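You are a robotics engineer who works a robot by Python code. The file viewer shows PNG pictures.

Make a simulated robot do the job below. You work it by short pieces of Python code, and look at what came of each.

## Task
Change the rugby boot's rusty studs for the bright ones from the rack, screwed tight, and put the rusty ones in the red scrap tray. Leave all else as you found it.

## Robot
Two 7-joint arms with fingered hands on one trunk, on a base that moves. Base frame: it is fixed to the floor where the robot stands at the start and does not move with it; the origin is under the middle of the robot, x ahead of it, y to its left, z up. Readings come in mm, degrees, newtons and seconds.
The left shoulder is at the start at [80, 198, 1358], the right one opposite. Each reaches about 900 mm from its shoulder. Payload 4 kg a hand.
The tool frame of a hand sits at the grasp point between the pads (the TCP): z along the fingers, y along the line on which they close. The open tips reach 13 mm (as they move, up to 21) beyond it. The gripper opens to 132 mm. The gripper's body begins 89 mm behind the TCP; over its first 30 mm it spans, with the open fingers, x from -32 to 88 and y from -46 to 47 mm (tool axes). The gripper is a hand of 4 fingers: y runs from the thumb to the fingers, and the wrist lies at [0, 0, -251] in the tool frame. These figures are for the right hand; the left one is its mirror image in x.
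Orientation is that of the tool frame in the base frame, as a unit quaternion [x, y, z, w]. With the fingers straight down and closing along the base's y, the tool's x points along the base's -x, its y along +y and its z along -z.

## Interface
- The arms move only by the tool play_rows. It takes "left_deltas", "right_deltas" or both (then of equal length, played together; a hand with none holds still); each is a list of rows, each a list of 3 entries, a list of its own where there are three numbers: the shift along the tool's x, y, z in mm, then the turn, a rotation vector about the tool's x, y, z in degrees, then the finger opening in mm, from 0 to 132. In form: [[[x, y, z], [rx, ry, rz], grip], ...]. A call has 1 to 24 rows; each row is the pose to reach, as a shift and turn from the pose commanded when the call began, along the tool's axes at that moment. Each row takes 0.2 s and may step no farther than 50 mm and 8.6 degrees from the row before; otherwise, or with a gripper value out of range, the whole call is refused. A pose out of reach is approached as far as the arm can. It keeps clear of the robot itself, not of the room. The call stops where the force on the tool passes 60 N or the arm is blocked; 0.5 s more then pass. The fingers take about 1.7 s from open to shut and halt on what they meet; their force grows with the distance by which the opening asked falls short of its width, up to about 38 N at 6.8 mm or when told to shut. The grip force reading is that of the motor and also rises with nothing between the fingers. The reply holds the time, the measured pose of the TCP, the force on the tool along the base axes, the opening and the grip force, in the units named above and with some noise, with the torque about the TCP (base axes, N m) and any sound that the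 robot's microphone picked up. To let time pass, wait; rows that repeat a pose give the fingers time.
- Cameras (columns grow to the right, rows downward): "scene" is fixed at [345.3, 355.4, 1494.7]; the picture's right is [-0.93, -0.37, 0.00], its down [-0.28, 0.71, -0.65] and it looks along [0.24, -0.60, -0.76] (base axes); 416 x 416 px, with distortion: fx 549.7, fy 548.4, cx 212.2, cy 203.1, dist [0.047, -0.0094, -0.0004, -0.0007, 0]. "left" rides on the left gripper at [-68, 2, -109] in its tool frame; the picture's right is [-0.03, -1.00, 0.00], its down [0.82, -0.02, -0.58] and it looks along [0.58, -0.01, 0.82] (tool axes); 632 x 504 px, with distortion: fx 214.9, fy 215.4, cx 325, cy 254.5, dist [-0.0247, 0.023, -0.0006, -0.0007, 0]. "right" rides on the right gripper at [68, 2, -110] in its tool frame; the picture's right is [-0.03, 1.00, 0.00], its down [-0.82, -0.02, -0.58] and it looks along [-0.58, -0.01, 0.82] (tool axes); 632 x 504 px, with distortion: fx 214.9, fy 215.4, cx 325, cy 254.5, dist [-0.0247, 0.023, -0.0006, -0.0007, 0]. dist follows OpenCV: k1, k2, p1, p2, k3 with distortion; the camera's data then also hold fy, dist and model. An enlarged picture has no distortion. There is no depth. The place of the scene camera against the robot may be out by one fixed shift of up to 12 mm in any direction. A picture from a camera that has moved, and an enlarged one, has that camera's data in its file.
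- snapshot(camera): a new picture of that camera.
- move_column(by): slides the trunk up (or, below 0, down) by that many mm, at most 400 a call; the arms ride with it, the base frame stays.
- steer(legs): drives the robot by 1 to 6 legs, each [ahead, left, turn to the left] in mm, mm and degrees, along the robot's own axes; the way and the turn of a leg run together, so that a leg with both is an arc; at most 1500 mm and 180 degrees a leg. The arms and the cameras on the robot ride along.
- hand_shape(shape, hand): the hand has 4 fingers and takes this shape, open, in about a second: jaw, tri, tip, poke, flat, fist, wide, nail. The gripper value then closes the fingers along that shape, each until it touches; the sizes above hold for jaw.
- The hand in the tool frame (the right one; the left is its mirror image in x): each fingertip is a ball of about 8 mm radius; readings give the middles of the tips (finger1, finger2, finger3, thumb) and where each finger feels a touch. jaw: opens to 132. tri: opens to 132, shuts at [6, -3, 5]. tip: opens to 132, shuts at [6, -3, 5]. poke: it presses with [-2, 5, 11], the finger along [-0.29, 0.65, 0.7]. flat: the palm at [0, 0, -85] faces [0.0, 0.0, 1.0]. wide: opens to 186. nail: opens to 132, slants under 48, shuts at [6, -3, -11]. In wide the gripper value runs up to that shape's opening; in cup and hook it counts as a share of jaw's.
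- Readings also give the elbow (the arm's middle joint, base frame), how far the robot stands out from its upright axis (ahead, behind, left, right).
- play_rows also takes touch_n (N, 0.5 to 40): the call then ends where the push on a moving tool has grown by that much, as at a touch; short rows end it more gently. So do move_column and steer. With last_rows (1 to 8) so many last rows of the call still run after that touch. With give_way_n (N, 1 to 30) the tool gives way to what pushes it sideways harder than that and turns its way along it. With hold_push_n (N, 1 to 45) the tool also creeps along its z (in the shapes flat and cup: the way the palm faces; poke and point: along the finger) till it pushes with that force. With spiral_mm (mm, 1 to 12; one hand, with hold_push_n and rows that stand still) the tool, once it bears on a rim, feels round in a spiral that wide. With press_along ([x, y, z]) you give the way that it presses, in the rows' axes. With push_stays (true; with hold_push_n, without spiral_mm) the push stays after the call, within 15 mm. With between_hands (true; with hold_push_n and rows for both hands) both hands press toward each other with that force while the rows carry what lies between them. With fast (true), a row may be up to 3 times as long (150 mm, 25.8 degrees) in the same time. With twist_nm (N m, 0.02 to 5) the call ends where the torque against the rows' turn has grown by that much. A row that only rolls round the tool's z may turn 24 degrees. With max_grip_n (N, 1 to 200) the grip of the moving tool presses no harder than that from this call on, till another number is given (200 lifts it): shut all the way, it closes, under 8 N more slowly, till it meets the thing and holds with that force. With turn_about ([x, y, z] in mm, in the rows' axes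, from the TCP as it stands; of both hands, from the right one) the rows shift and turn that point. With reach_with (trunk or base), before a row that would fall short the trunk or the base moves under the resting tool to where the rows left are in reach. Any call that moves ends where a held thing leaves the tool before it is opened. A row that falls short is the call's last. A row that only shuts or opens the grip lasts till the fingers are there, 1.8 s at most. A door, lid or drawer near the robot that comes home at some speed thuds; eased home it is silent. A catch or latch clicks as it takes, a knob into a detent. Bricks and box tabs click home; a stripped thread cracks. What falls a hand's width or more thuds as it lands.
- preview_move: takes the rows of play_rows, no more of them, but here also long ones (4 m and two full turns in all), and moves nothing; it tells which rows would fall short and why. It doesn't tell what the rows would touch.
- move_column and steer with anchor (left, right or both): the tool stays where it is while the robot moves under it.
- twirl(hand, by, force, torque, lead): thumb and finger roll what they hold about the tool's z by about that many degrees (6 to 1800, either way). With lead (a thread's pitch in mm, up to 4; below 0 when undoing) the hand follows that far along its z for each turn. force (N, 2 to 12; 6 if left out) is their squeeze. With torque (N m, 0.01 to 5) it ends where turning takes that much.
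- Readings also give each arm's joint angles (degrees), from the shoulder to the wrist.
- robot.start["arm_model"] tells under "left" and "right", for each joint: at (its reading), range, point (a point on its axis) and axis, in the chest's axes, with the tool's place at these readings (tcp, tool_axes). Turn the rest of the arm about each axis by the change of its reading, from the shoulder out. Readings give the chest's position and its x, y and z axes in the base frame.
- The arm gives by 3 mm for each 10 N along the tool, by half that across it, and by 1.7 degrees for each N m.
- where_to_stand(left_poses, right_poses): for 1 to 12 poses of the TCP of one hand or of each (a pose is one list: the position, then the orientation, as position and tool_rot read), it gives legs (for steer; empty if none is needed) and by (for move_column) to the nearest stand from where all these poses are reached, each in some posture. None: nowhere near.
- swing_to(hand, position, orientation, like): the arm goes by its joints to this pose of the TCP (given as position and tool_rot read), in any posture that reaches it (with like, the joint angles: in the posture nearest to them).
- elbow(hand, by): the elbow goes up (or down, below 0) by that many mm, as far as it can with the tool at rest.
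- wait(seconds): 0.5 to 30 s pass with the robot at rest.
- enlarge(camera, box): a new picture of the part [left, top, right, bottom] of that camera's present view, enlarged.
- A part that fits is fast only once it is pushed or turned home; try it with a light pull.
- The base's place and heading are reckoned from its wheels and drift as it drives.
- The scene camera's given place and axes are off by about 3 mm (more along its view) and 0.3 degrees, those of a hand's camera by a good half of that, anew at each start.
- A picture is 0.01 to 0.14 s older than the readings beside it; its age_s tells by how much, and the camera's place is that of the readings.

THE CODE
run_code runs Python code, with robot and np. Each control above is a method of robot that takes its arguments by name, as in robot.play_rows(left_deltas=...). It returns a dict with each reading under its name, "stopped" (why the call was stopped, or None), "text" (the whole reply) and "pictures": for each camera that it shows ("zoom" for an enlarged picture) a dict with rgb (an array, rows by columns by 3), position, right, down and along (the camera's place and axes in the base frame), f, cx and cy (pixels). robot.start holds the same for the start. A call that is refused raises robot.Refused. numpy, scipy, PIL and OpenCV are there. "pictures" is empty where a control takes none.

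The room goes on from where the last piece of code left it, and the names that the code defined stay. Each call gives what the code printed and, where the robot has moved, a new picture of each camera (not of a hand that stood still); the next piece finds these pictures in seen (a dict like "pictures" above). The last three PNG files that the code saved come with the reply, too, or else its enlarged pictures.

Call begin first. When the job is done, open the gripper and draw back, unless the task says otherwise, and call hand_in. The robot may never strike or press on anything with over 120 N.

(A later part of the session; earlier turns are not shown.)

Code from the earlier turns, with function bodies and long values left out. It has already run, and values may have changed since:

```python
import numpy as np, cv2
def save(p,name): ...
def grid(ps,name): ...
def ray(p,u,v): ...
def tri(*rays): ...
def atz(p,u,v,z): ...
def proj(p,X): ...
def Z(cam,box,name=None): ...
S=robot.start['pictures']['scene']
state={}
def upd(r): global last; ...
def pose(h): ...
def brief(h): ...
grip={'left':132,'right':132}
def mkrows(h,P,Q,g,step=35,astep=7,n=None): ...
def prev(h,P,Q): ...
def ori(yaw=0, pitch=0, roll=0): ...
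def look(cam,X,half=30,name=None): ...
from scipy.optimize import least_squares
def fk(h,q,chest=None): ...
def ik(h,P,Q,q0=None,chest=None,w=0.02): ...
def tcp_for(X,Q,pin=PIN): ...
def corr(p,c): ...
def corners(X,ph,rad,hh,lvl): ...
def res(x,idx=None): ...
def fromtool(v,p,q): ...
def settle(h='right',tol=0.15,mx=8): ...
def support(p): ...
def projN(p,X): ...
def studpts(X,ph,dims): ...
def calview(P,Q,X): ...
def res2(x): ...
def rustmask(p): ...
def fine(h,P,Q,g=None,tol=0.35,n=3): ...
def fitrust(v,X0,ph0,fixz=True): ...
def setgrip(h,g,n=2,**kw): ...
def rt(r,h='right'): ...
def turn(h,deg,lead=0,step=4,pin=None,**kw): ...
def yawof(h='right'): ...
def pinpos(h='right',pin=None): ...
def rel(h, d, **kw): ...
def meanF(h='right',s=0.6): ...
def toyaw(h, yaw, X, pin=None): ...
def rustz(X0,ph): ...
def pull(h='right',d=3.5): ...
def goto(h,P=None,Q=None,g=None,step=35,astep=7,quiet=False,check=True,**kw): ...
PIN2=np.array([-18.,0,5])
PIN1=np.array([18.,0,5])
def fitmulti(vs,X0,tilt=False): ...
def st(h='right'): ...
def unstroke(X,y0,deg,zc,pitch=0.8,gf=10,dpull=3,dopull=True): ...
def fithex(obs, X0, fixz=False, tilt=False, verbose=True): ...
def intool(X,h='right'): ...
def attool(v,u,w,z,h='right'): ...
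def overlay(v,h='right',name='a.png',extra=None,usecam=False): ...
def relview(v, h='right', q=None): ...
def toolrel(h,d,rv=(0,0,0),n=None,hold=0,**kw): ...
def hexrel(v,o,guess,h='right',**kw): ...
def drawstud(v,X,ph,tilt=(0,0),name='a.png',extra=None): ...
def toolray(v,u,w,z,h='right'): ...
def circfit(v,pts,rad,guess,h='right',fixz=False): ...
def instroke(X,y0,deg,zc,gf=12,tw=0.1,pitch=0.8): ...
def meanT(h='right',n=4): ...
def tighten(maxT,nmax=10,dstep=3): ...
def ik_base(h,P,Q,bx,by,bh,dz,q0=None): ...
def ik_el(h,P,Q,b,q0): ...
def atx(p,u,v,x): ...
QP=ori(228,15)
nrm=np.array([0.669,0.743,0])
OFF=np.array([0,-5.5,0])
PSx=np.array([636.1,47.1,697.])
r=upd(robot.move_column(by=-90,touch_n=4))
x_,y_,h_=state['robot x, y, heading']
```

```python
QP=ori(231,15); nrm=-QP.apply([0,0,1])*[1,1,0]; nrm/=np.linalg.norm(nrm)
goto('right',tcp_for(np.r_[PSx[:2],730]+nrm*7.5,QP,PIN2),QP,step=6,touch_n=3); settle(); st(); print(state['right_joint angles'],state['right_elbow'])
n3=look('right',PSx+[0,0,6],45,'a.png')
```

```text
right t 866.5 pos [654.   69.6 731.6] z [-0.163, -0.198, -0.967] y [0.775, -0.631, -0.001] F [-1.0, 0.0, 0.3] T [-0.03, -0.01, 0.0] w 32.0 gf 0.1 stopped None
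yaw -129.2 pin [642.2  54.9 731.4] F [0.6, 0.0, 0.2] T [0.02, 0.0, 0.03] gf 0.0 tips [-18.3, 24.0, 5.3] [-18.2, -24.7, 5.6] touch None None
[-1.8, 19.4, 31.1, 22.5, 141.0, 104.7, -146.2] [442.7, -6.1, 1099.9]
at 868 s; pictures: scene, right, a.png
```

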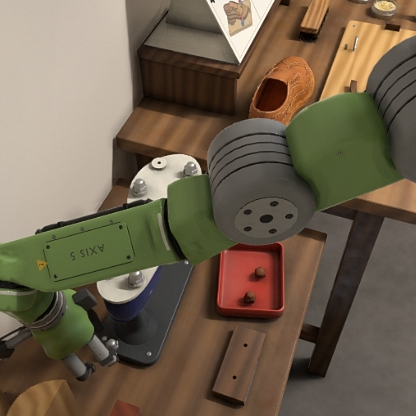

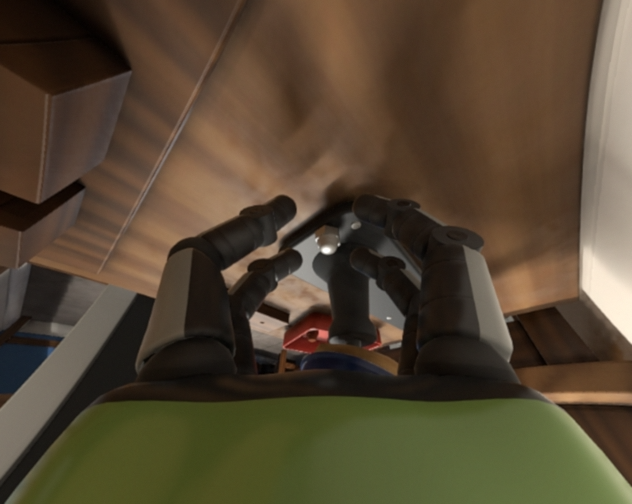

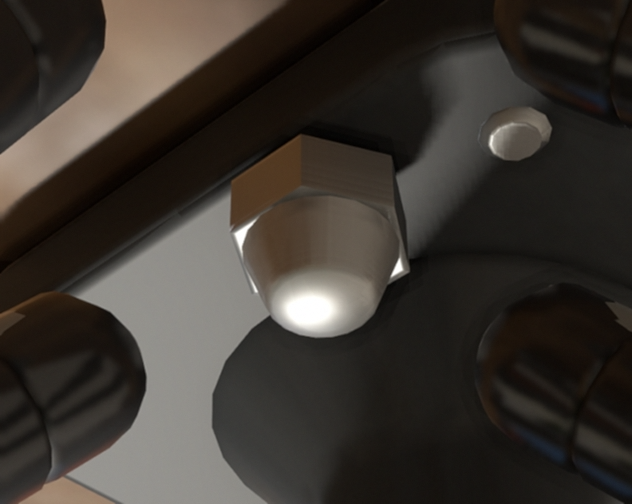

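```python
s_,y=hexrel(n3,[(302,134,0),(392,155,0),(231,179,0),(301,189,1),(394,209,1),(409,271,1),(230,232,1),(254,293,1)],[-18,0,40.])
p,q=pose('right'); print('world',p+y[:3]); up=q.inv().apply([0,0,1]); G=s_+up*6; print('grip pt in tool',G)
d=G-PIN2; toolrel('right',d-[0,0,12],n=6,touch_n=2.5); settle(); st()
n3=look('right',PSx+[0,0,6],45,'a.png')
```

```text
stud in tool [-18.5   1.4  38.7] phase 1.3 tilt [0. 0.]
world [637.5  47.  699. ]
grip pt in tool [-20.1   1.4  32.9]
yaw -129.2 pin [638.2  48.9 715.3] F [0.1, -0.4, 0.0] T [-0.01, -0.01, 0.0] gf 0.0 tips [-18.3, 24.0, 5.3] [-18.2, -24.7, 5.6] touch None None
at 871 s; pictures: scene, right, a.png
```

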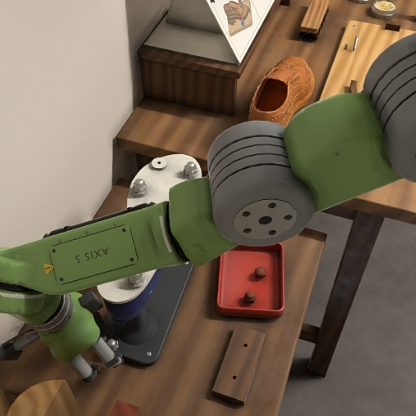

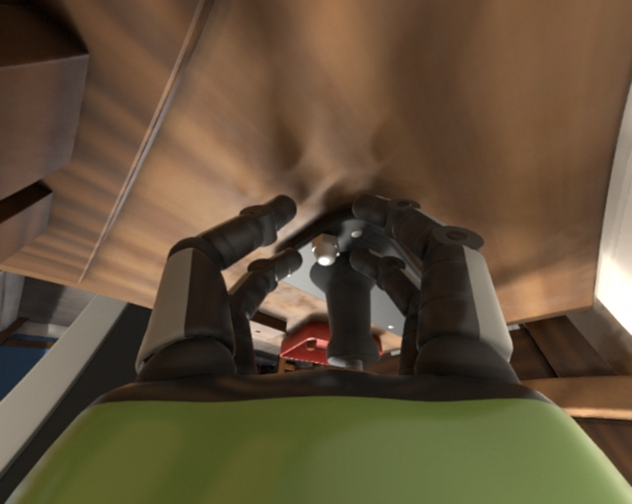

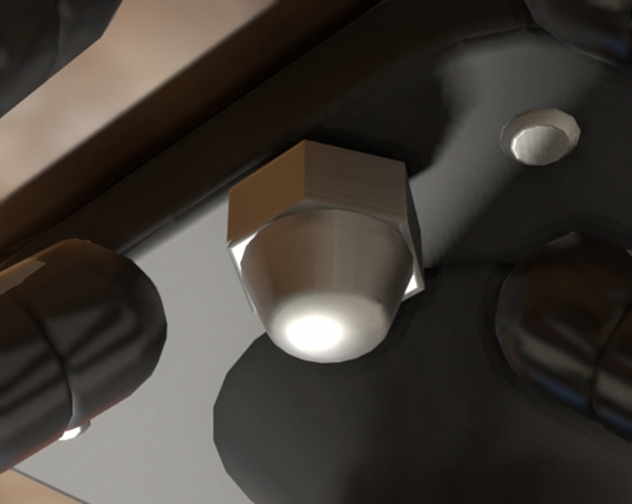

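```python
s_,y=hexrel(n3,[(305,139,0),(405,162,0),(229,188,0),(304,200,1),(407,223,1),(424,289,1),(227,245,1),(254,312,1)],[-18,0,23.])
p,q=pose('right'); print('world',p+y[:3]); up=q.inv().apply([0,0,1]); G=s_+up*5.5; print('grip pt in tool',G)
d=G-PIN2; toolrel('right',d,n=7,touch_n=2.5); settle(); st()
n3=look('right',PSx+[0,0,6],45,'a.png')
```

```text
stud in tool [-16.1  -0.2  21.8] phase 1.2 tilt [0. 0.]
world [636.4  47.1 698.5]
grip pt in tool [-17.5  -0.2  16.5]
yaw -129.2 pin [635.7  45.8 704. ] F [0.0, 0.4, 1.7] T [-0.04, -0.04, -0.01] gf 0.1 tips [-18.3, 23.8, 4.6] [-18.2, -24.7, 5.6] touch [None, [-14.5, 23.0, 14.9], None, None] None
at 875 s; pictures: scene, right, a.png
```

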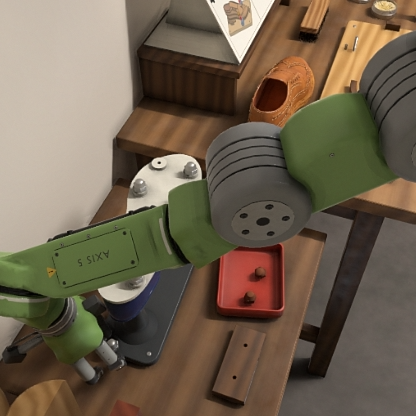

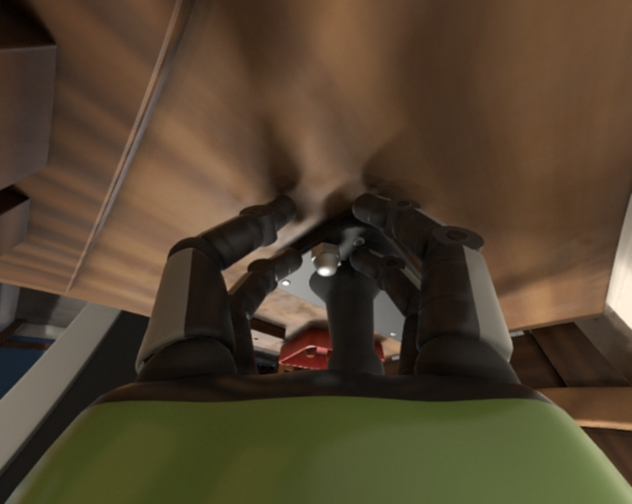

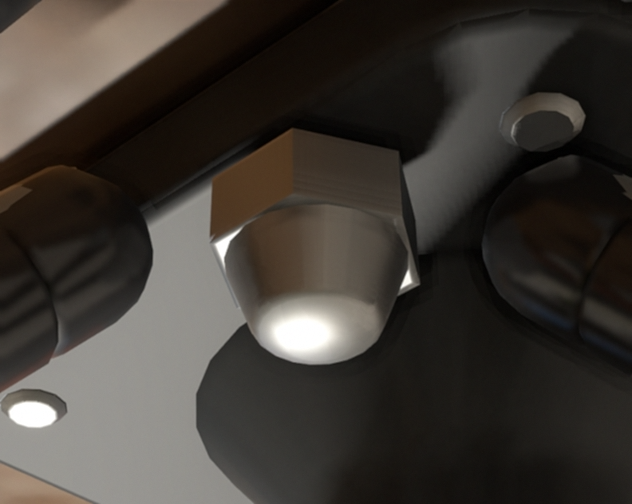

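```python
s_,y=hexrel(n3,[(293,127,0),(399,151,0),(214,177,0),(293,195,1),(401,218,1),(419,285,1),(210,241,1),(238,309,1)],[-18,0,11.])
up=q.inv().apply([0,0,1]); G=s_+up*6.3; print('grip pt in tool',G)
toolrel('right',np.array([np.clip(G[0]+18,-1.5,1.5),-0.4,0])+up*1.5,n=1,hold=1); settle(); st()
n3=look('right',PSx+[0,0,6],45,'a.png')
```

```text
stud in tool [-16.4   0.   10.7] phase 1.2 tilt [0. 0.]
grip pt in tool [-18.    0.    4.6]
yaw -129.2 pin [635.1  46.3 703.8] F [-1.0, -0.9, -0.6] T [0.0, 0.0, 0.02] gf 0.1 tips [-18.3, 23.8, 4.6] [-18.2, -24.7, 5.6] touch None None
at 877 s; pictures: scene, a.png
```

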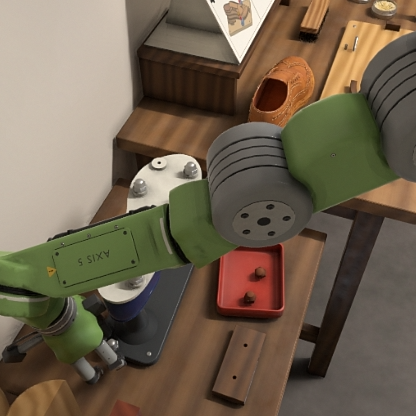

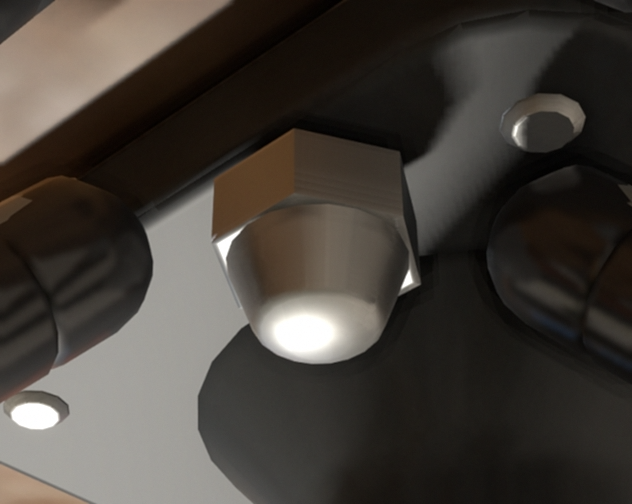

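```python
setgrip('right',0,6,max_grip_n=4); st()
setgrip('right',0,4,max_grip_n=12); st()
n4=look('right',PSx+[0,0,6],34,'a.png'); QGRIP=pose('right')[1]
```

```text
yaw -129.2 pin [635.1  46.3 703.7] F [0.1, -0.2, -0.6] T [0.02, 0.01, 0.03] gf 4.4 tips [-18.2, 14.3, 5.0] [-17.4, -15.8, 4.7] touch [None, [-19.4, 7.8, 6.0], [-17.9, -11.3, 4.9], None] None
yaw -129.2 pin [635.1  46.3 703.7] F [0.3, 0.9, -0.7] T [0.01, 0.0, -0.02] gf 12.0 tips [-18.3, 13.5, 5.1] [-17.4, -15.8, 4.7] touch [None, [-18.9, 7.7, 4.9], [-18.3, -10.5, 3.5], None] None
at 881 s; pictures: scene, right, a.png
```

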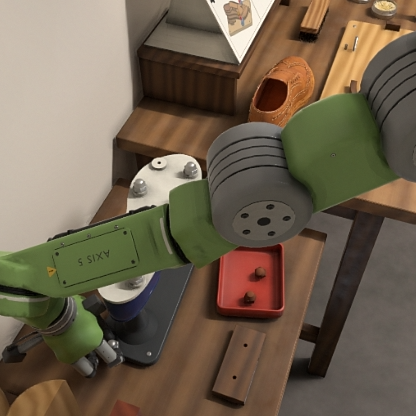

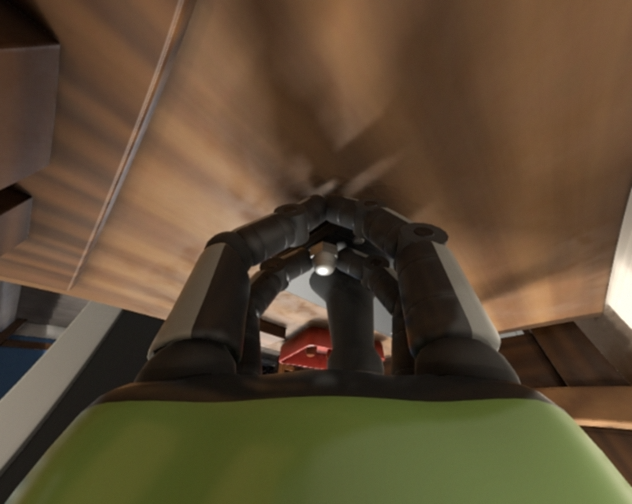

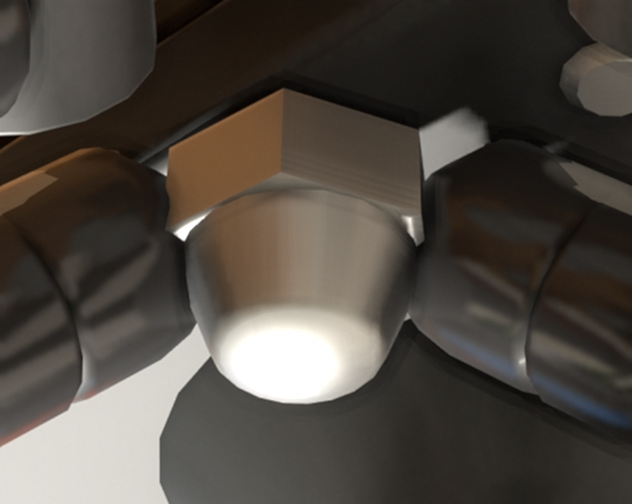

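```python
o4=[(284,88,0),(419,128,0),(170,147,0),(282,172,1),(421,216,1),(167,230,1)]
s_,y=hexrel(n4,o4,[-16.4,-1,10.7],tilt=True); drawstud(relview(n4),y[:3],y[3],y[4:6],'a.png')
toolrel('right',[0,0,-85],n=12,touch_n=4); st()
goto('right',tcp_for(np.r_[PSx[:2],925]+nrm*22,QP,PIN2),QP,step=12); settle(); st(); print(state['right_joint angles'])
```

```text
stud in tool [-16.5  -0.9  11.8] phase 56.3 tilt [-1.2 -0.4]
yaw -129.2 pin [649.6  64.7 788.9] F [-0.1, 0.0, -0.2] T [0.04, -0.02, -0.02] gf 11.8 tips [-18.3, 13.5, 5.1] [-17.4, -15.8, 4.7] touch [None, [-18.7, 7.6, 4.9], [-17.9, -10.0, 5.1], None] None
right t 887.5 pos [662.5  78.4 924.8] z [-0.165, -0.201, -0.966] y [0.781, -0.624, -0.004] F [-0.9, 0.2, 0.1] T [0.0, 0.01, 0.03] w 4.2 gf 12.5 stopped None
yaw -128.7 pin [650.8  63.6 924.3] F [-0.5, 0.8, 0.2] T [-0.02, -0.02, 0.02] gf 12.0 tips [-18.3, 13.5, 5.1] [-17.8, -15.0, 5.8] touch [None, [-18.9, 7.6, 5.1], [-17.9, -9.9, 5.1], None] None
[-2.3, 8.6, 71.4, 15.1, 119.8, 139.9, -169.6]
at 889 s; pictures: scene, right, a.png
```

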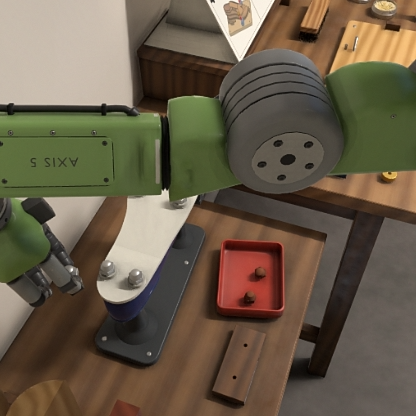

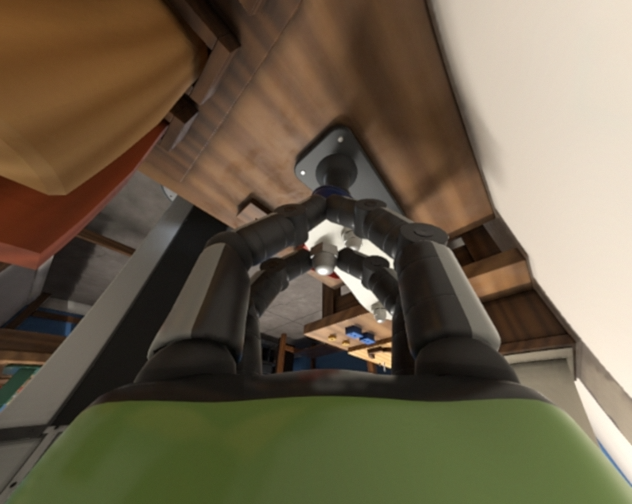

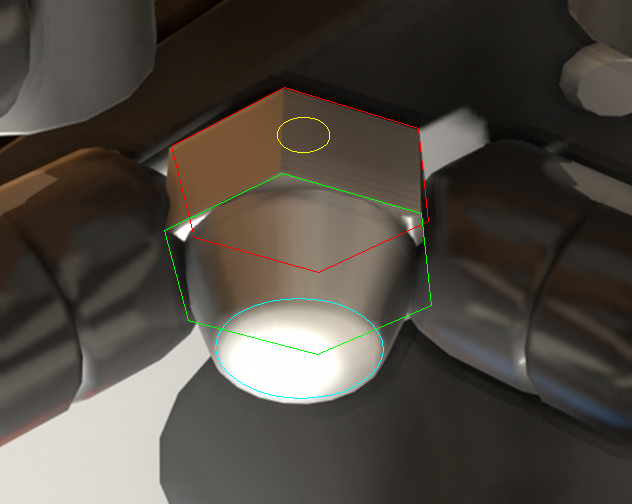

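```python
print('box on bench B',atz(S,143,97,775),atz(S,237,113,775))
goto('right',tcp_for([605,20,938],ori(226,15),PIN2),ori(226,15),quiet=True)
Q=ori(170,15); goto('right',tcp_for([600,-60,938],Q,PIN2),Q,quiet=True)
Q=ori(120,15); goto('right',tcp_for([620,-150,938],Q,PIN2),Q,quiet=True)
TOEx=np.array([655.4,-188.6,872.])+OFF
goto('right',tcp_for(TOEx+[0,0,42],Q,PIN2),Q,step=15); settle(); st(); print(state['right_joint angles'])
t1=look('right',TOEx+[0,0,10],60,'a.png')
```

```text
box on bench B [ 804.9 -427.9  775. ] [ 608.9 -451.5  775. ]
right t 896.4 pos [ 664.1 -210.4  914. ] z [-0.131, 0.222, -0.966] y [-0.865, -0.502, 0.002] F [0.3, -0.3, 0.3] T [-0.02, -0.03, 0.05] w 4.2 gf 11.5 stopped None
yaw 120.1 pin [ 654.6 -193.9  913.9] F [-0.1, -1.0, 0.1] T [-0.01, 0.01, 0.0] gf 11.7 tips [-18.3, 13.5, 5.1] [-17.8, -15.0, 5.8] touch [None, [-19.4, 7.8, 5.3], [-18.7, -9.8, 4.9], None] None
[45.2, -1.5, 68.4, 33.2, 132.0, 145.1, -105.7]
at 898 s; pictures: scene, right, a.png
```

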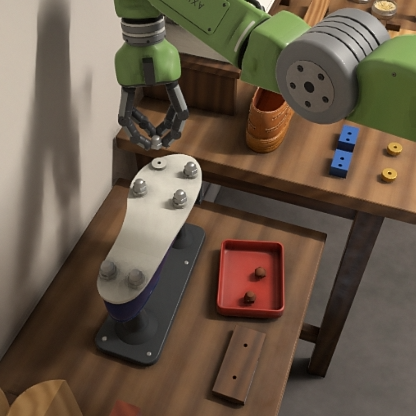

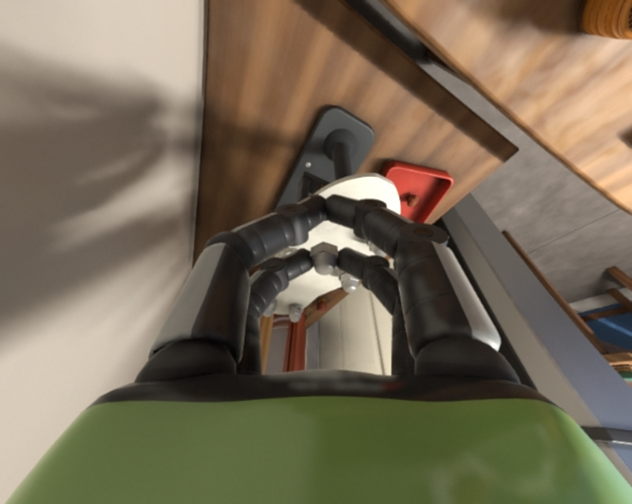

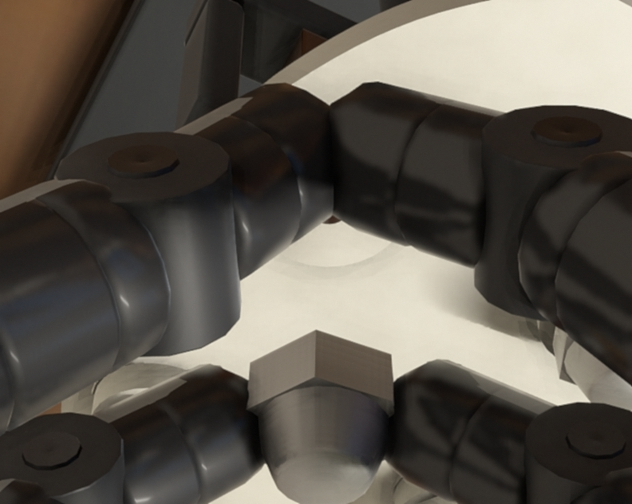

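```python
T2=seen['right']
for u,v in((312,196),(328,184),(350,177),(378,175),(398,192)): 
    X=atz(T2,u,v,866); d=X-TOEx; print(X,'dir %.0f dist %.1f'%(np.degrees(np.arctan2(d[1],d[0])),np.hypot(*d[:2])))
print('hole',atz(t1,332,213,872))
rel('right',[0,0,-19],n=5,touch_n=2); settle(); st()
t2=look('right',TOEx+[0,0,8],36,'a.png')
```

```text
[ 670.6 -204.4  866. ] dir -34 dist 18.3
[ 664.9 -218.9  866. ] dir -69 dist 26.6
[ 654.1 -231.   866. ] dir -92 dist 36.9
[ 637.8 -241.5  866. ] dir -110 dist 50.6
[ 615.8 -237.9  866. ] dir -132 dist 59.0
hole [ 653.  -194.3  872. ]
yaw 120.0 pin [ 654.  -194.   894.8] F [0.0, 0.3, 0.0] T [0.01, -0.01, 0.01] gf 12.0 tips [-18.3, 13.5, 5.1] [-17.8, -15.0, 5.8] touch [None, [-19.5, 8.3, 4.7], [-17.4, -9.6, 5.1], None] None
at 900 s; pictures: scene, right, a.png
```

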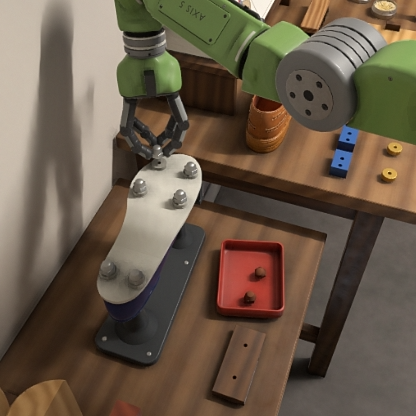

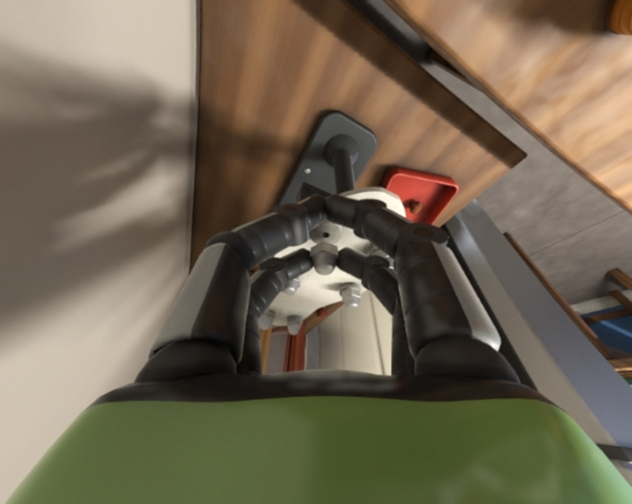

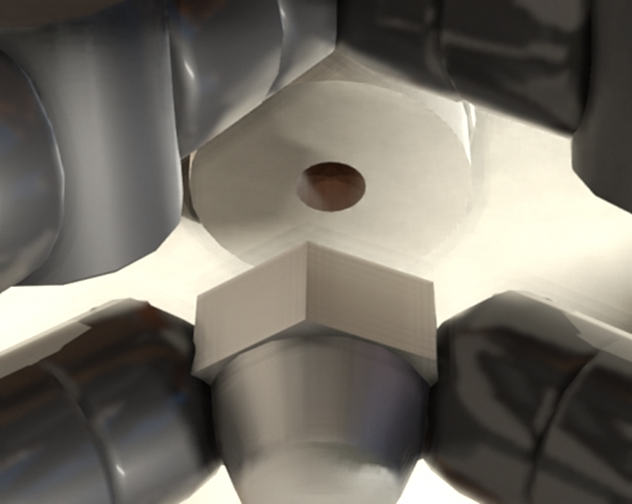

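```python
def holerel(v,hole,rim,z0,fixz=False):
    vv=relview(v)
    def f(z): return [np.linalg.norm(atz(vv,u,w,z[0])[:2]-atz(vv,*hole,z[0])[:2])-11.9 for u,w in rim]
    z=z0 if fixz else least_squares(f,[z0]).x[0]
    return atz(vv,*hole,z),np.round(f([z]),2).tolist()
p,q=pose('right')
SH=np.array([-16.4,-1.0,10.7])
print('hole',holerel(t2,(332,186),[(192,180),(470,180),(332,81),(240,257),(430,250)],872-p[2]),holerel(t2,(332,186),[(192,180),(470,180),(332,81)],872-p[2],True))
oo=[(308,241,0),(433,282,0),(197,297,0),(306,319,1),(436,359,1),(194,373,1)]
print('stud',fithex([(relview(t2),oo)],q.apply(SH),fixz=True,tilt=True), q.apply(SH))
def spin(deg,pt,dz=0,step=4,**kw):
    # turn about the vertical through tool point pt; deg>0 is clockwise from above
    q=pose('right')[1]; dn_=q.inv().apply([0,0,-1.]); n=int(np.ceil(abs(deg)/step))
    rows=[[(dn_*dz*i/n).tolist(),(dn_*deg*i/n).tolist(),grip['right']] for i in range(1,n+1)]
    return upd(robot.play_rows(right_deltas=rows,turn_about=[float(a) for a in pt],**kw))
spin(-25,SH); settle(); st(); print(state['stands out'])
t2=look('right',TOEx+[0,0,8],36,'a.png')
```

```text
hole (array([-10.5,  17.7, -25.1]), [0.04, -0.12, -0.01, 0.09, -0.0]) (array([ -9.4,  15.9, -23. ]), [-0.18, -0.34, -0.23])
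[-8.4 16.1 -6.2  4.2  2.   2.3] rms 0.08
stud [-8.4 16.1 -6.2  4.2  2.   2.3] [-8.5 16.6 -6.2]
yaw 144.7 pin [ 654.4 -194.2  895.5] F [-0.7, -0.1, -0.6] T [0.02, -0.01, 0.04] gf 12.0 tips [-18.3, 13.5, 5.1] [-17.8, -15.0, 5.8] touch [None, [-18.8, 7.7, 4.5], [-17.7, -9.8, 5.0], None] None
[499.0, 275.0, 279.0, 580.0]
at 903 s; pictures: scene, right, a.png
```

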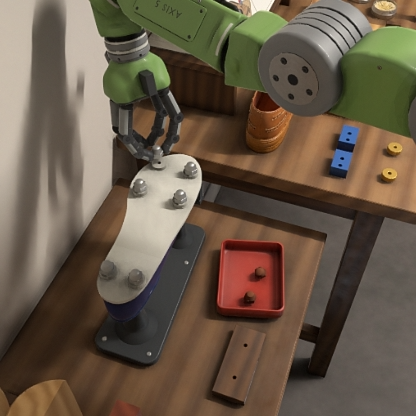

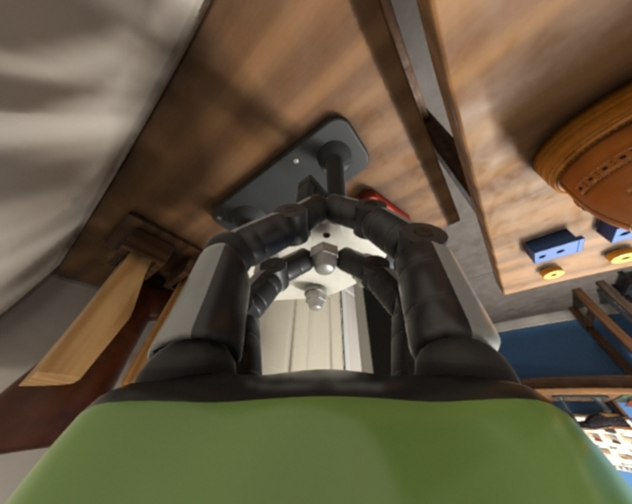

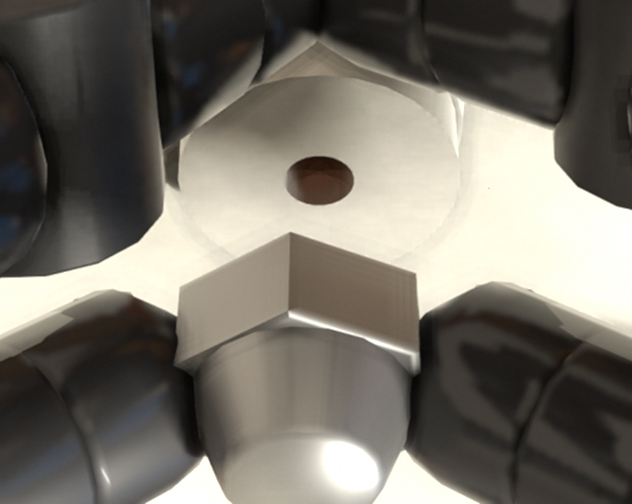

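```python
p,q=pose('right')
H1_,e1=holerel(t2,(320,180),[(180,172),(459,175),(320,76)],872-p[2]); H2_,e2=holerel(t2,(320,180),[(180,172),(459,175),(320,76)],872-p[2],True); print(H1_,e1,H2_,e2)
yy=fithex([(relview(t2),[(290,232,0),(415,273,0),(179,288,0),(289,310,1),(418,353,1),(176,364,1)])],q.apply(SH),fixz=True)
Hm=(H1_+H2_)/2; d=Hm-yy[:3]; print('move',d)
rel('right',[d[0],d[1],d[2]+8],n=5,touch_n=2); settle(); st()
t3=look('right',TOEx+[0,0,6],30,'a.png')
```

```text
[-17.4  11.8 -25. ] [0.06, -0.03, -0.03] [-16.2  11.  -23.6] [-0.08, -0.18, -0.17]
[-13.8  11.   -6.1  28.3   0.    0. ] rms 0.15
move [ -3.    0.5 -18.2]
yaw 144.7 pin [ 652.8 -193.5  884. ] F [-0.6, 0.4, 0.2] T [0.01, 0.02, -0.02] gf 11.8 tips [-18.3, 13.5, 5.1] [-17.8, -15.0, 5.8] touch [None, [-19.2, 7.6, 4.9], [-18.1, -10.2, 5.2], None] None
at 905 s; pictures: scene, right, a.png
```

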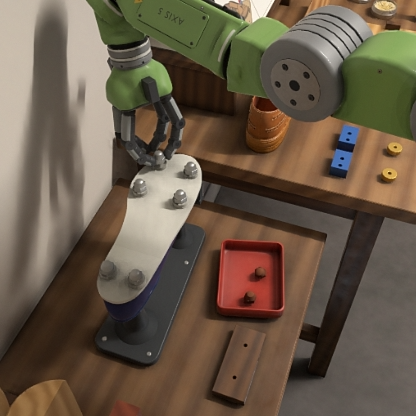

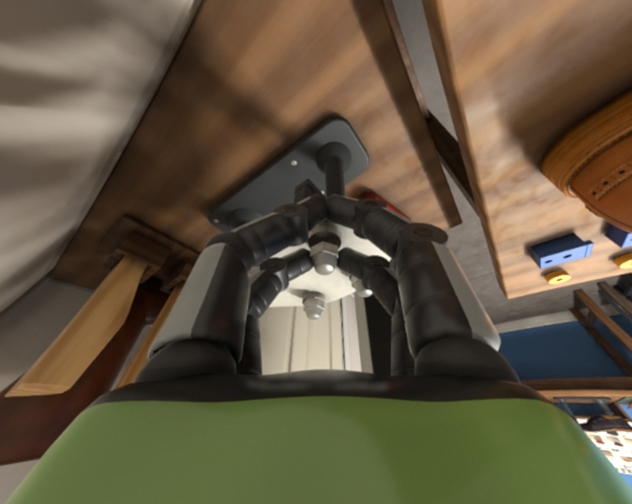

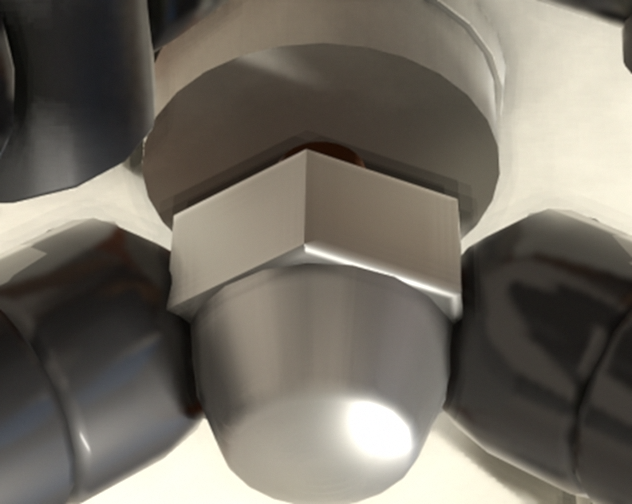

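```python
def bossrel(v,rim,g,rad=11.9):
    vv=relview(v)
    s=least_squares(lambda c:[np.linalg.norm(atz(vv,u,w,c[2])[:2]-c[:2])-rad for u,w in rim],g); return s.x,np.round(s.fun,2).tolist()
p,q=pose('right')
rim=[(320,43),(230,61),(170,102),(144,170),(160,217),(410,61),(470,103),(499,170),(478,220)]
for rad in (11.9,12.0): print(rad,bossrel(t3,rim,q.apply(SH)+[0,0,-8],rad))
oo=[(308,149,0),(457,198,0),(174,215,0),(305,246,1),(460,295,1),(169,307,1)]
yy=fithex([(relview(t3),oo)],q.apply(SH),fixz=True); fithex([(relview(t3),oo)],q.apply(SH)); fithex([(relview(t3),oo)],q.apply(SH),tilt=True); print(p)
```

```text
11.9 (array([-14.1,  11.3, -14.1]), [0.12, 0.01, -0.06, -0.05, 0.05, -0.0, -0.14, 0.09, -0.02])
12.0 (array([-14.9,  11.9, -14.9]), [0.12, 0.01, -0.06, -0.05, 0.05, -0.0, -0.14, 0.09, -0.02])
[-13.8  11.   -6.1  28.    0.    0. ] rms 0.11
[-14.9  11.8  -7.3  27.9   0.    0. ] rms 0.08
[-14.8  11.7  -7.   28.3   0.2   1.2] rms 0.06
[ 668.  -204.3  884.1]
at 905 s; pictures: none, as the robot has not moved
```

```python
rel('right',[-0.2,0.2,-4],n=8,touch_n=2); f=meanF(s=1); print(f); st()
for i in range(4):
    rel('right',[0,0,-1],n=1,hold=1); f=meanF(s=1); print(f,pinpos(),last.get('right_touch'))
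    if f[2]>2: break
t3=look('right',TOEx+[0,0,6],30,'a.png')
```

```text
[ 1.4 -0.7  0.2]
yaw 144.7 pin [ 652.6 -193.6  880.6] F [1.0, -0.7, 0.5] T [-0.07, 0.0, 0.01] gf 11.9 tips [-17.9, 11.6, 5.2] [-17.8, -15.0, 5.8] touch [None, [-16.9, 9.3, 7.0], [-18.8, -9.5, 5.2], None] None
[ 0.9 -1.   2.5] [ 652.6 -193.6  880.4] [None, [-17.2, 8.8, 8.7], [-18.6, -9.9, 5.0], None]
at 910 s; pictures: scene, right, a.png
```

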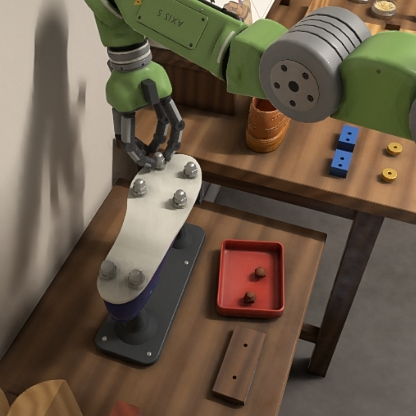

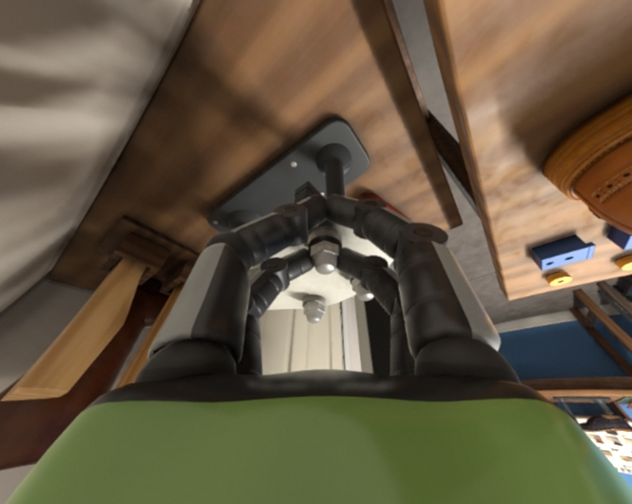

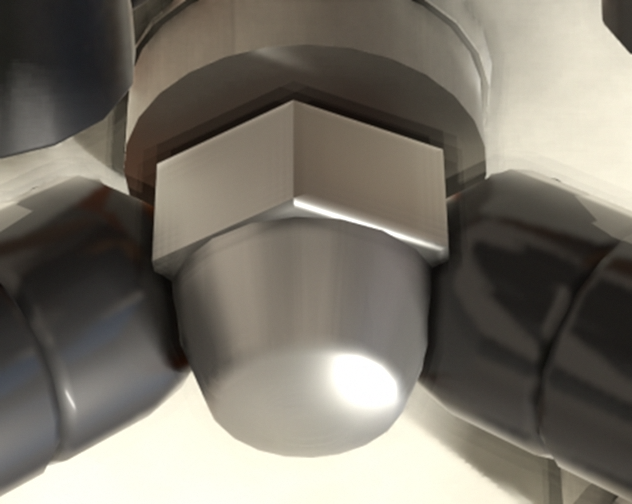

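```python
p,q=pose('right')
print(bossrel(t3,[(305,44),(220,60),(160,97),(127,160),(400,61),(460,105),(487,165)],q.apply(SH)+[0,0,-4]))
oo=[(294,99,0),(443,149,0),(158,163,0),(294,197,1),(447,249,1),(153,262,1)]
yy=fithex([(relview(t3),oo)],q.apply(SH),fixz=True); fithex([(relview(t3),oo)],q.apply(SH),tilt=True)
pt=q.inv().apply(yy[:3])
spin(16,pt,dz=0.05,step=3,twist_nm=0.12); st()
spin(15,pt,dz=0.05,step=3,twist_nm=0.12); st()
f0=meanF(s=1); rel('right',[0,0,3.5],hold=1); f1=meanF(s=1); print(f0,f1); st()
t4=look('right',TOEx+[0,0,6],30,'a.png')
```

```text
(array([-14.8,  11.2, -10.8]), [0.07, -0.02, -0.07, 0.03, 0.07, -0.16, 0.06])
[-13.5  10.3  -6.   27.3   0.    0. ] rms 0.06
[-13.8  10.5  -6.3  27.3   0.    0.2] rms 0.05
yaw 129.3 pin [ 652.9 -193.3  880. ] F [1.0, -1.5, 2.5] T [0.02, 0.04, 0.04] gf 12.1 tips [-17.9, 12.7, 4.0] [-17.8, -15.0, 5.8] touch [None, [-17.3, 9.0, 6.6], [-18.0, -10.4, 5.1], None] None
yaw 114.2 pin [ 652.8 -193.2  881.6] F [1.9, -1.8, 1.1] T [0.02, -0.03, 0.0] gf 11.8 tips [-17.9, 12.7, 4.0] [-17.8, -15.0, 5.8] touch [None, [-17.4, 8.1, 5.3], [-17.7, -10.3, 4.7], None] None
[ 0.7 -0.9  0.9] [ 0.2  0.1 -3.7]
yaw 114.5 pin [ 654.1 -192.8  881.1] F [-0.2, 0.4, -3.4] T [-0.05, -0.07, 0.02] gf 12.0 tips [-17.4, 12.2, 4.9] [-17.8, -15.0, 5.8] touch [None, [-19.3, 9.5, 5.0], [-18.9, -10.1, 4.7], None] None
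at 915 s; pictures: scene, right, a.png
```

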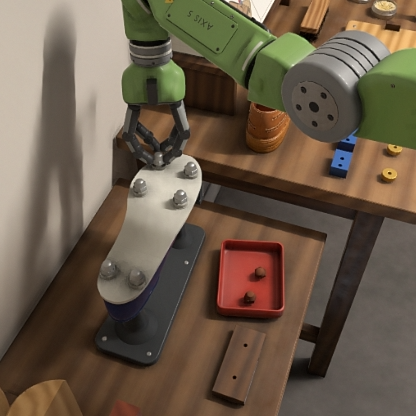

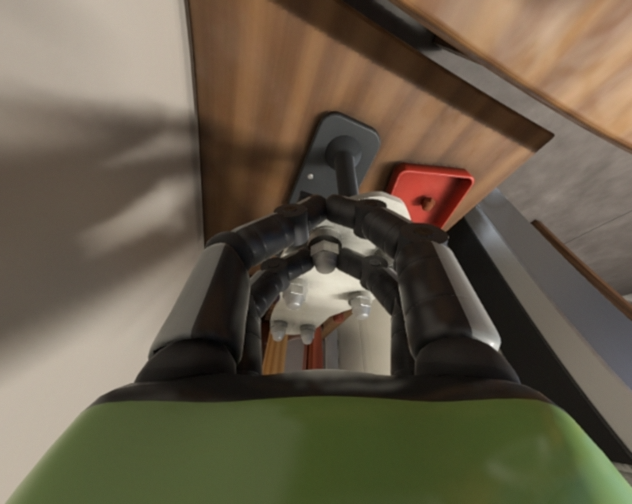

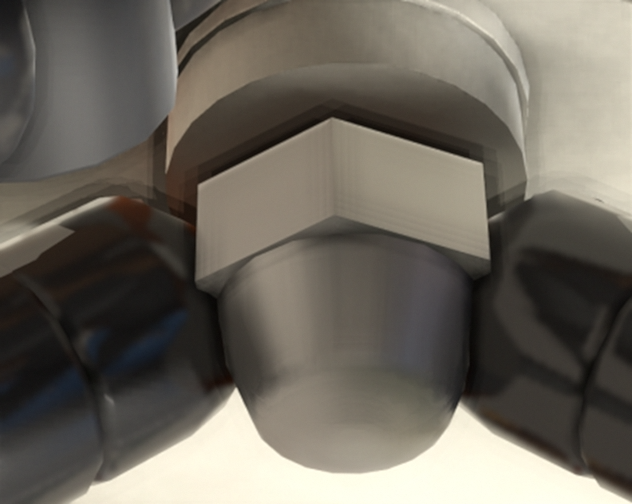

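```python
grip['right']=24
q=pose('right')[1]; up=q.inv().apply([0,0,1.])
rows=[[(up*z).tolist(),[0,0,0],24] for z in (0,0.5,1,2,3,4)]
upd(robot.play_rows(right_deltas=rows,max_grip_n=200)); st()
rel('right',[0,0,40],n=5); setgrip('right',30)
PIN=PIN1
TOEx=np.array([653.8,-193.5,872.])
Q=ori(60,5); goto('right',tcp_for(TOEx+[-10,0,55],Q,PIN1),Q,quiet=True)
Q=ori(-3); goto('right',tcp_for(TOEx+[0,0,30],Q,PIN1),Q,quiet=True); settle(); st(); print(state['right_joint angles'])
t5=look('right',TOEx+[0,0,8],40,'a.png')
```

```text
yaw 114.5 pin [ 652.3 -193.1  888.2] F [-0.2, 0.0, 0.0] T [-0.02, 0.04, -0.02] gf 0.0 tips [-17.8, 20.6, 5.5] [-17.3, -20.2, 5.3] touch None None
yaw -3.0 pin [ 653.6 -194.8  902.1] F [-0.8, -0.5, 0.7] T [-0.02, 0.01, -0.01] gf 0.1 tips [18.5, 23.1, 4.9] [19.4, -23.2, 4.8] touch None None
[37.6, -2.2, 43.8, 71.6, 119.1, 149.3, 19.0]
at 925 s; pictures: scene, right, a.png
```

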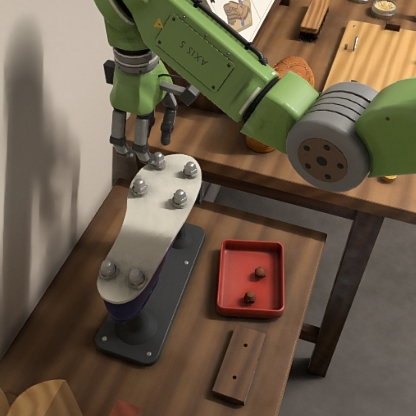

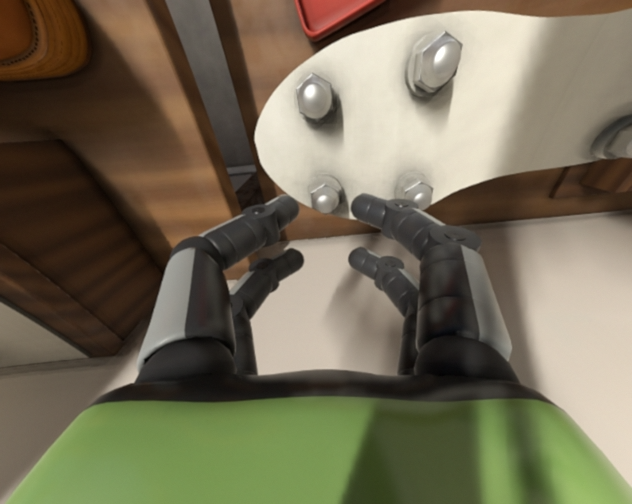

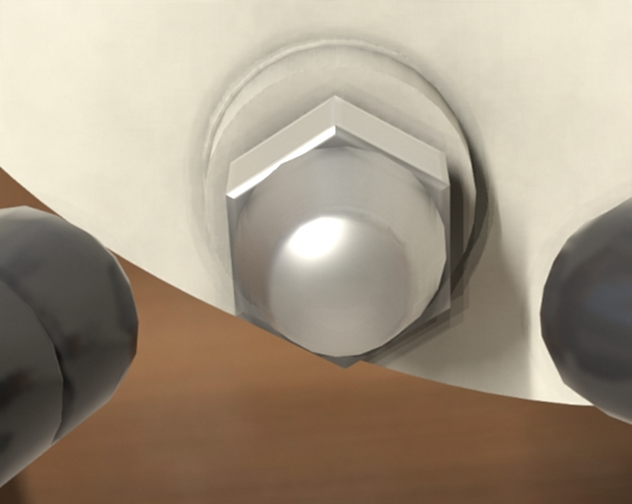

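```python
s_,y=hexrel(t5,[(336,96,0),(444,152,0),(231,162,0),(335,127,1),(449,188,1),(227,196,1),(236,315,1),(450,308,1),(345,367,1)],[18,0,32.])
p,q=pose('right'); print(p+y[:3])
TOEx=np.r_[((p+y[:3])[:2]+TOEx[:2])/2,872]; print(TOEx)
goto('right',tcp_for(TOEx+[0,0,9],Q,PIN1),Q,step=4,touch_n=3,quiet=True); settle(); st()
done=31
d,stop=instroke(TOEx,-3,100,881); done+=d
for i in range(3):
    if stop: break
    d,stop=instroke(TOEx,17,120,880.8); done+=d
print(done,state['right_joint angles'])
w3=look('right',pinpos()+[0,0,-6],36,'a.png')
```

```text
stud in tool [15.7  0.2 32.4] phase 57.8 tilt [0. 0.]
[ 655.9 -194.6  874.7]
[ 654.9 -194.1  872. ]
yaw -3.0 pin [ 655.2 -191.8  882. ] F [-1.2, -0.1, -0.5] T [0.0, 0.0, -0.02] gf 0.0 tips [18.5, 23.1, 4.9] [19.4, -23.2, 4.8] touch None None
open None pin [18.   0.1  5. ] z 880.0 turned 100 F [0.7, 3.2, 0.4] T [-0.01, 0.01, -0.01] [[18.5, 10.0, 5.5], None, None, [19.3, -8.2, 5.3]] None
open None pin [18.   0.4  5. ] z 880.5 turned 120 F [-2.4, 0.6, 0.0] T [0.01, 0.04, 0.08] [[17.6, 10.5, 4.9], None, None, [18.2, -8.9, 4.8]] None
open None pin [18.   0.6  5. ] z 880.9 turned 120 F [-1.1, -0.2, -0.6] T [-0.05, 0.02, 0.04] [[17.3, 10.4, 5.4], None, None, [18.9, -9.0, 5.6]] None
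open None pin [18.  -0.6  5. ] z 881.5 turned 120 F [0.1, 1.8, 0.5] T [0.0, -0.02, 0.05] [[17.4, 8.2, 4.6], None, None, [19.1, -10.2, 5.2]] None
491.00849456307617 [40.3, 4.9, 21.1, 89.3, 113.5, 155.5, 111.1]
at 973 s; pictures: scene, right, a.png
```

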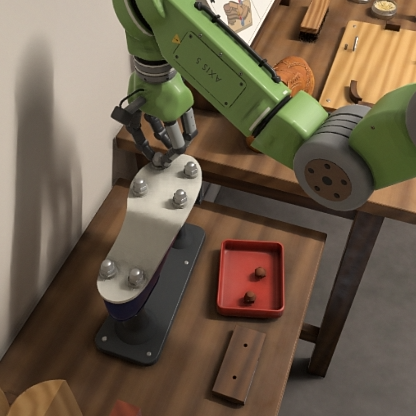

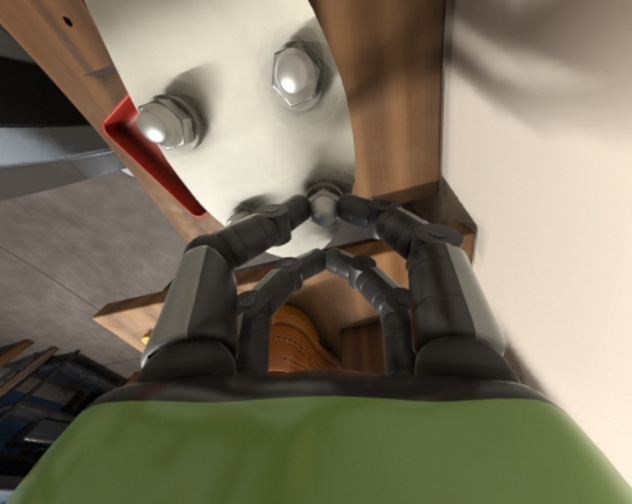

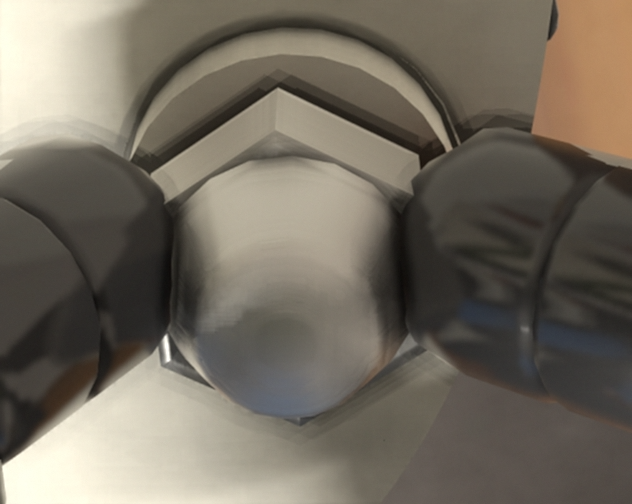

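```python
for i in range(10):
    d,stop=instroke(TOEx,19,120,880.3 if done<900 else 880.0,gf=13); done+=d
    if stop: break
print(done,state['right_joint angles'],state['right_elbow'])
w3=look('right',pinpos()+[0,0,-6],36,'a.png')
```

```text
open None pin [18.  -0.6  5. ] z 877.8 turned 120 F [2.3, -0.7, -0.6] T [0.0, -0.02, 0.02] [[17.9, 9.5, 5.8], None, None, [17.7, -9.9, 4.8]] None
open None pin [18.  -0.5  5. ] z 879.6 turned 120 F [-0.4, 0.1, -0.2] T [0.02, -0.01, 0.01] [[18.2, 9.1, 4.7], None, None, [17.9, -9.8, 4.6]] None
open None pin [18.  -0.9  5. ] z 879.9 turned 120 F [-1.0, 1.4, 0.2] T [-0.03, -0.01, 0.06] [[17.9, 7.6, 4.8], None, None, [18.4, -9.9, 5.4]] None
open None pin [18.   0.2  5. ] z 880.6 turned 120 F [1.0, 1.8, -0.1] T [-0.01, -0.03, 0.03] [[18.3, 8.3, 4.6], None, None, [18.2, -9.0, 4.5]] None
open None pin [18.  -0.4  5. ] z 880.2 turned 120 F [0.7, 0.2, -0.8] T [-0.03, 0.0, 0.04] [[18.2, 9.0, 5.1], None, None, [18.2, -10.8, 5.1]] None
open None pin [18.  -0.8  5. ] z 878.7 turned 120 F [-0.3, 2.6, 0.3] T [0.02, -0.02, 0.05] [[17.7, 7.9, 3.9], None, None, [17.6, -9.6, 4.6]] None
open None pin [18.  -0.1  5. ] z 878.2 turned 120 F [-0.2, -2.6, -0.6] T [-0.03, -0.02, 0.01] [[17.4, 9.6, 5.2], None, None, [18.5, -10.6, 4.7]] None
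open None pin [18.  -0.2  5. ] z 879.4 turned 120 F [0.8, -2.0, 0.1] T [-0.02, -0.01, 0.13] [[16.9, 10.9, 5.1], None, None, [18.6, -8.3, 4.9]] stopped in row 20 (right hand): the torque grew by the amount asked; the commanded pose is now the measured one
1451.6038896564937 [40.4, 6.2, 16.9, 91.1, 117.2, 151.3, 112.5] [368.2, -130.9, 1046.8]
at 1080 s; pictures: scene, a.png
```

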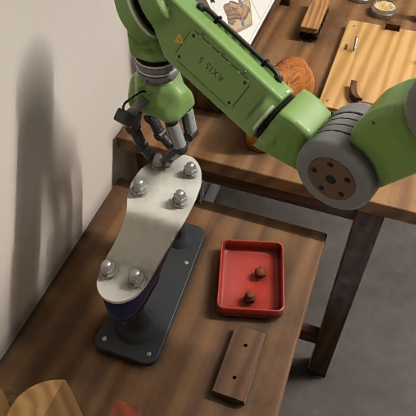

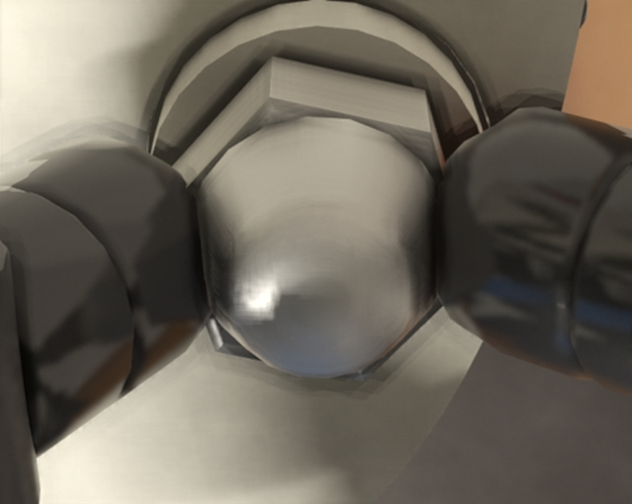

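```python
setgrip('right',29,max_grip_n=200)
toyaw('right',-26,np.r_[TOEx[:2],879.8]); settle()
wa=look('right',TOEx+[0,0,6],36,'a.png')
setgrip('right',0,8,max_grip_n=22); st()
tighten(0.26,nmax=14)
wb=look('right',TOEx+[0,0,6],36,'b.png')
```

```text
yaw -25.9 pin [ 654.5 -192.5  882.8] F [1.7, 1.5, 5.5] T [0.13, 0.1, 0.04] gf 20.2 tips [18.4, 9.8, 3.4] [19.8, -13.4, 3.6] touch [[15.2, 8.3, 9.7], None, None, [17.7, -8.4, 4.8]] None
yaw -29.2 [0.123, -0.011, 0.026] [0.3, -0.3, 3.4] [[15.3, 8.0, 10.4], None, None, [17.5, -8.1, 5.4]]
yaw -32.3 [0.17, -0.014, 0.089] [-0.1, 1.6, 3.2] [[15.0, 8.3, 10.5], None, None, [17.0, -7.6, 5.3]]
yaw -35.0 [0.139, -0.014, 0.176] [-1.0, 1.5, 3.8] [[14.6, 8.4, 11.1], None, None, [17.0, -8.1, 5.8]]
yaw -38.1 [0.079, -0.033, 0.151] [-2.7, 2.0, 5.5] [[13.7, 7.9, 10.6], None, None, [17.4, -8.5, 4.8]]
yaw -40.9 [0.017, -0.005, 0.122] [-0.2, 3.0, 6.0] [[14.6, 7.6, 10.8], None, None, [17.2, -10.4, 8.9]]
yaw -43.9 [0.013, -0.003, 0.19] [-0.2, 3.0, 6.2] [[14.3, 8.2, 11.0], None, None, [16.7, -10.8, 8.9]]
yaw -46.9 [0.024, -0.036, 0.206] [-1.4, 4.8, 5.7] [[13.7, 7.8, 11.2], None, None, [15.7, -11.3, 8.8]]
yaw -49.8 [0.016, 0.005, 0.212] [-1.7, 4.1, 5.1] [[14.3, 8.4, 10.9], None, None, [16.5, -10.8, 8.8]]
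yaw -52.7 [0.033, 0.028, 0.27] [-2.1, 4.1, 5.3] [[14.1, 8.4, 10.6], None, None, [15.3, -11.2, 10.1]]
at 1104 s; pictures: scene, right, a.png, b.png
```

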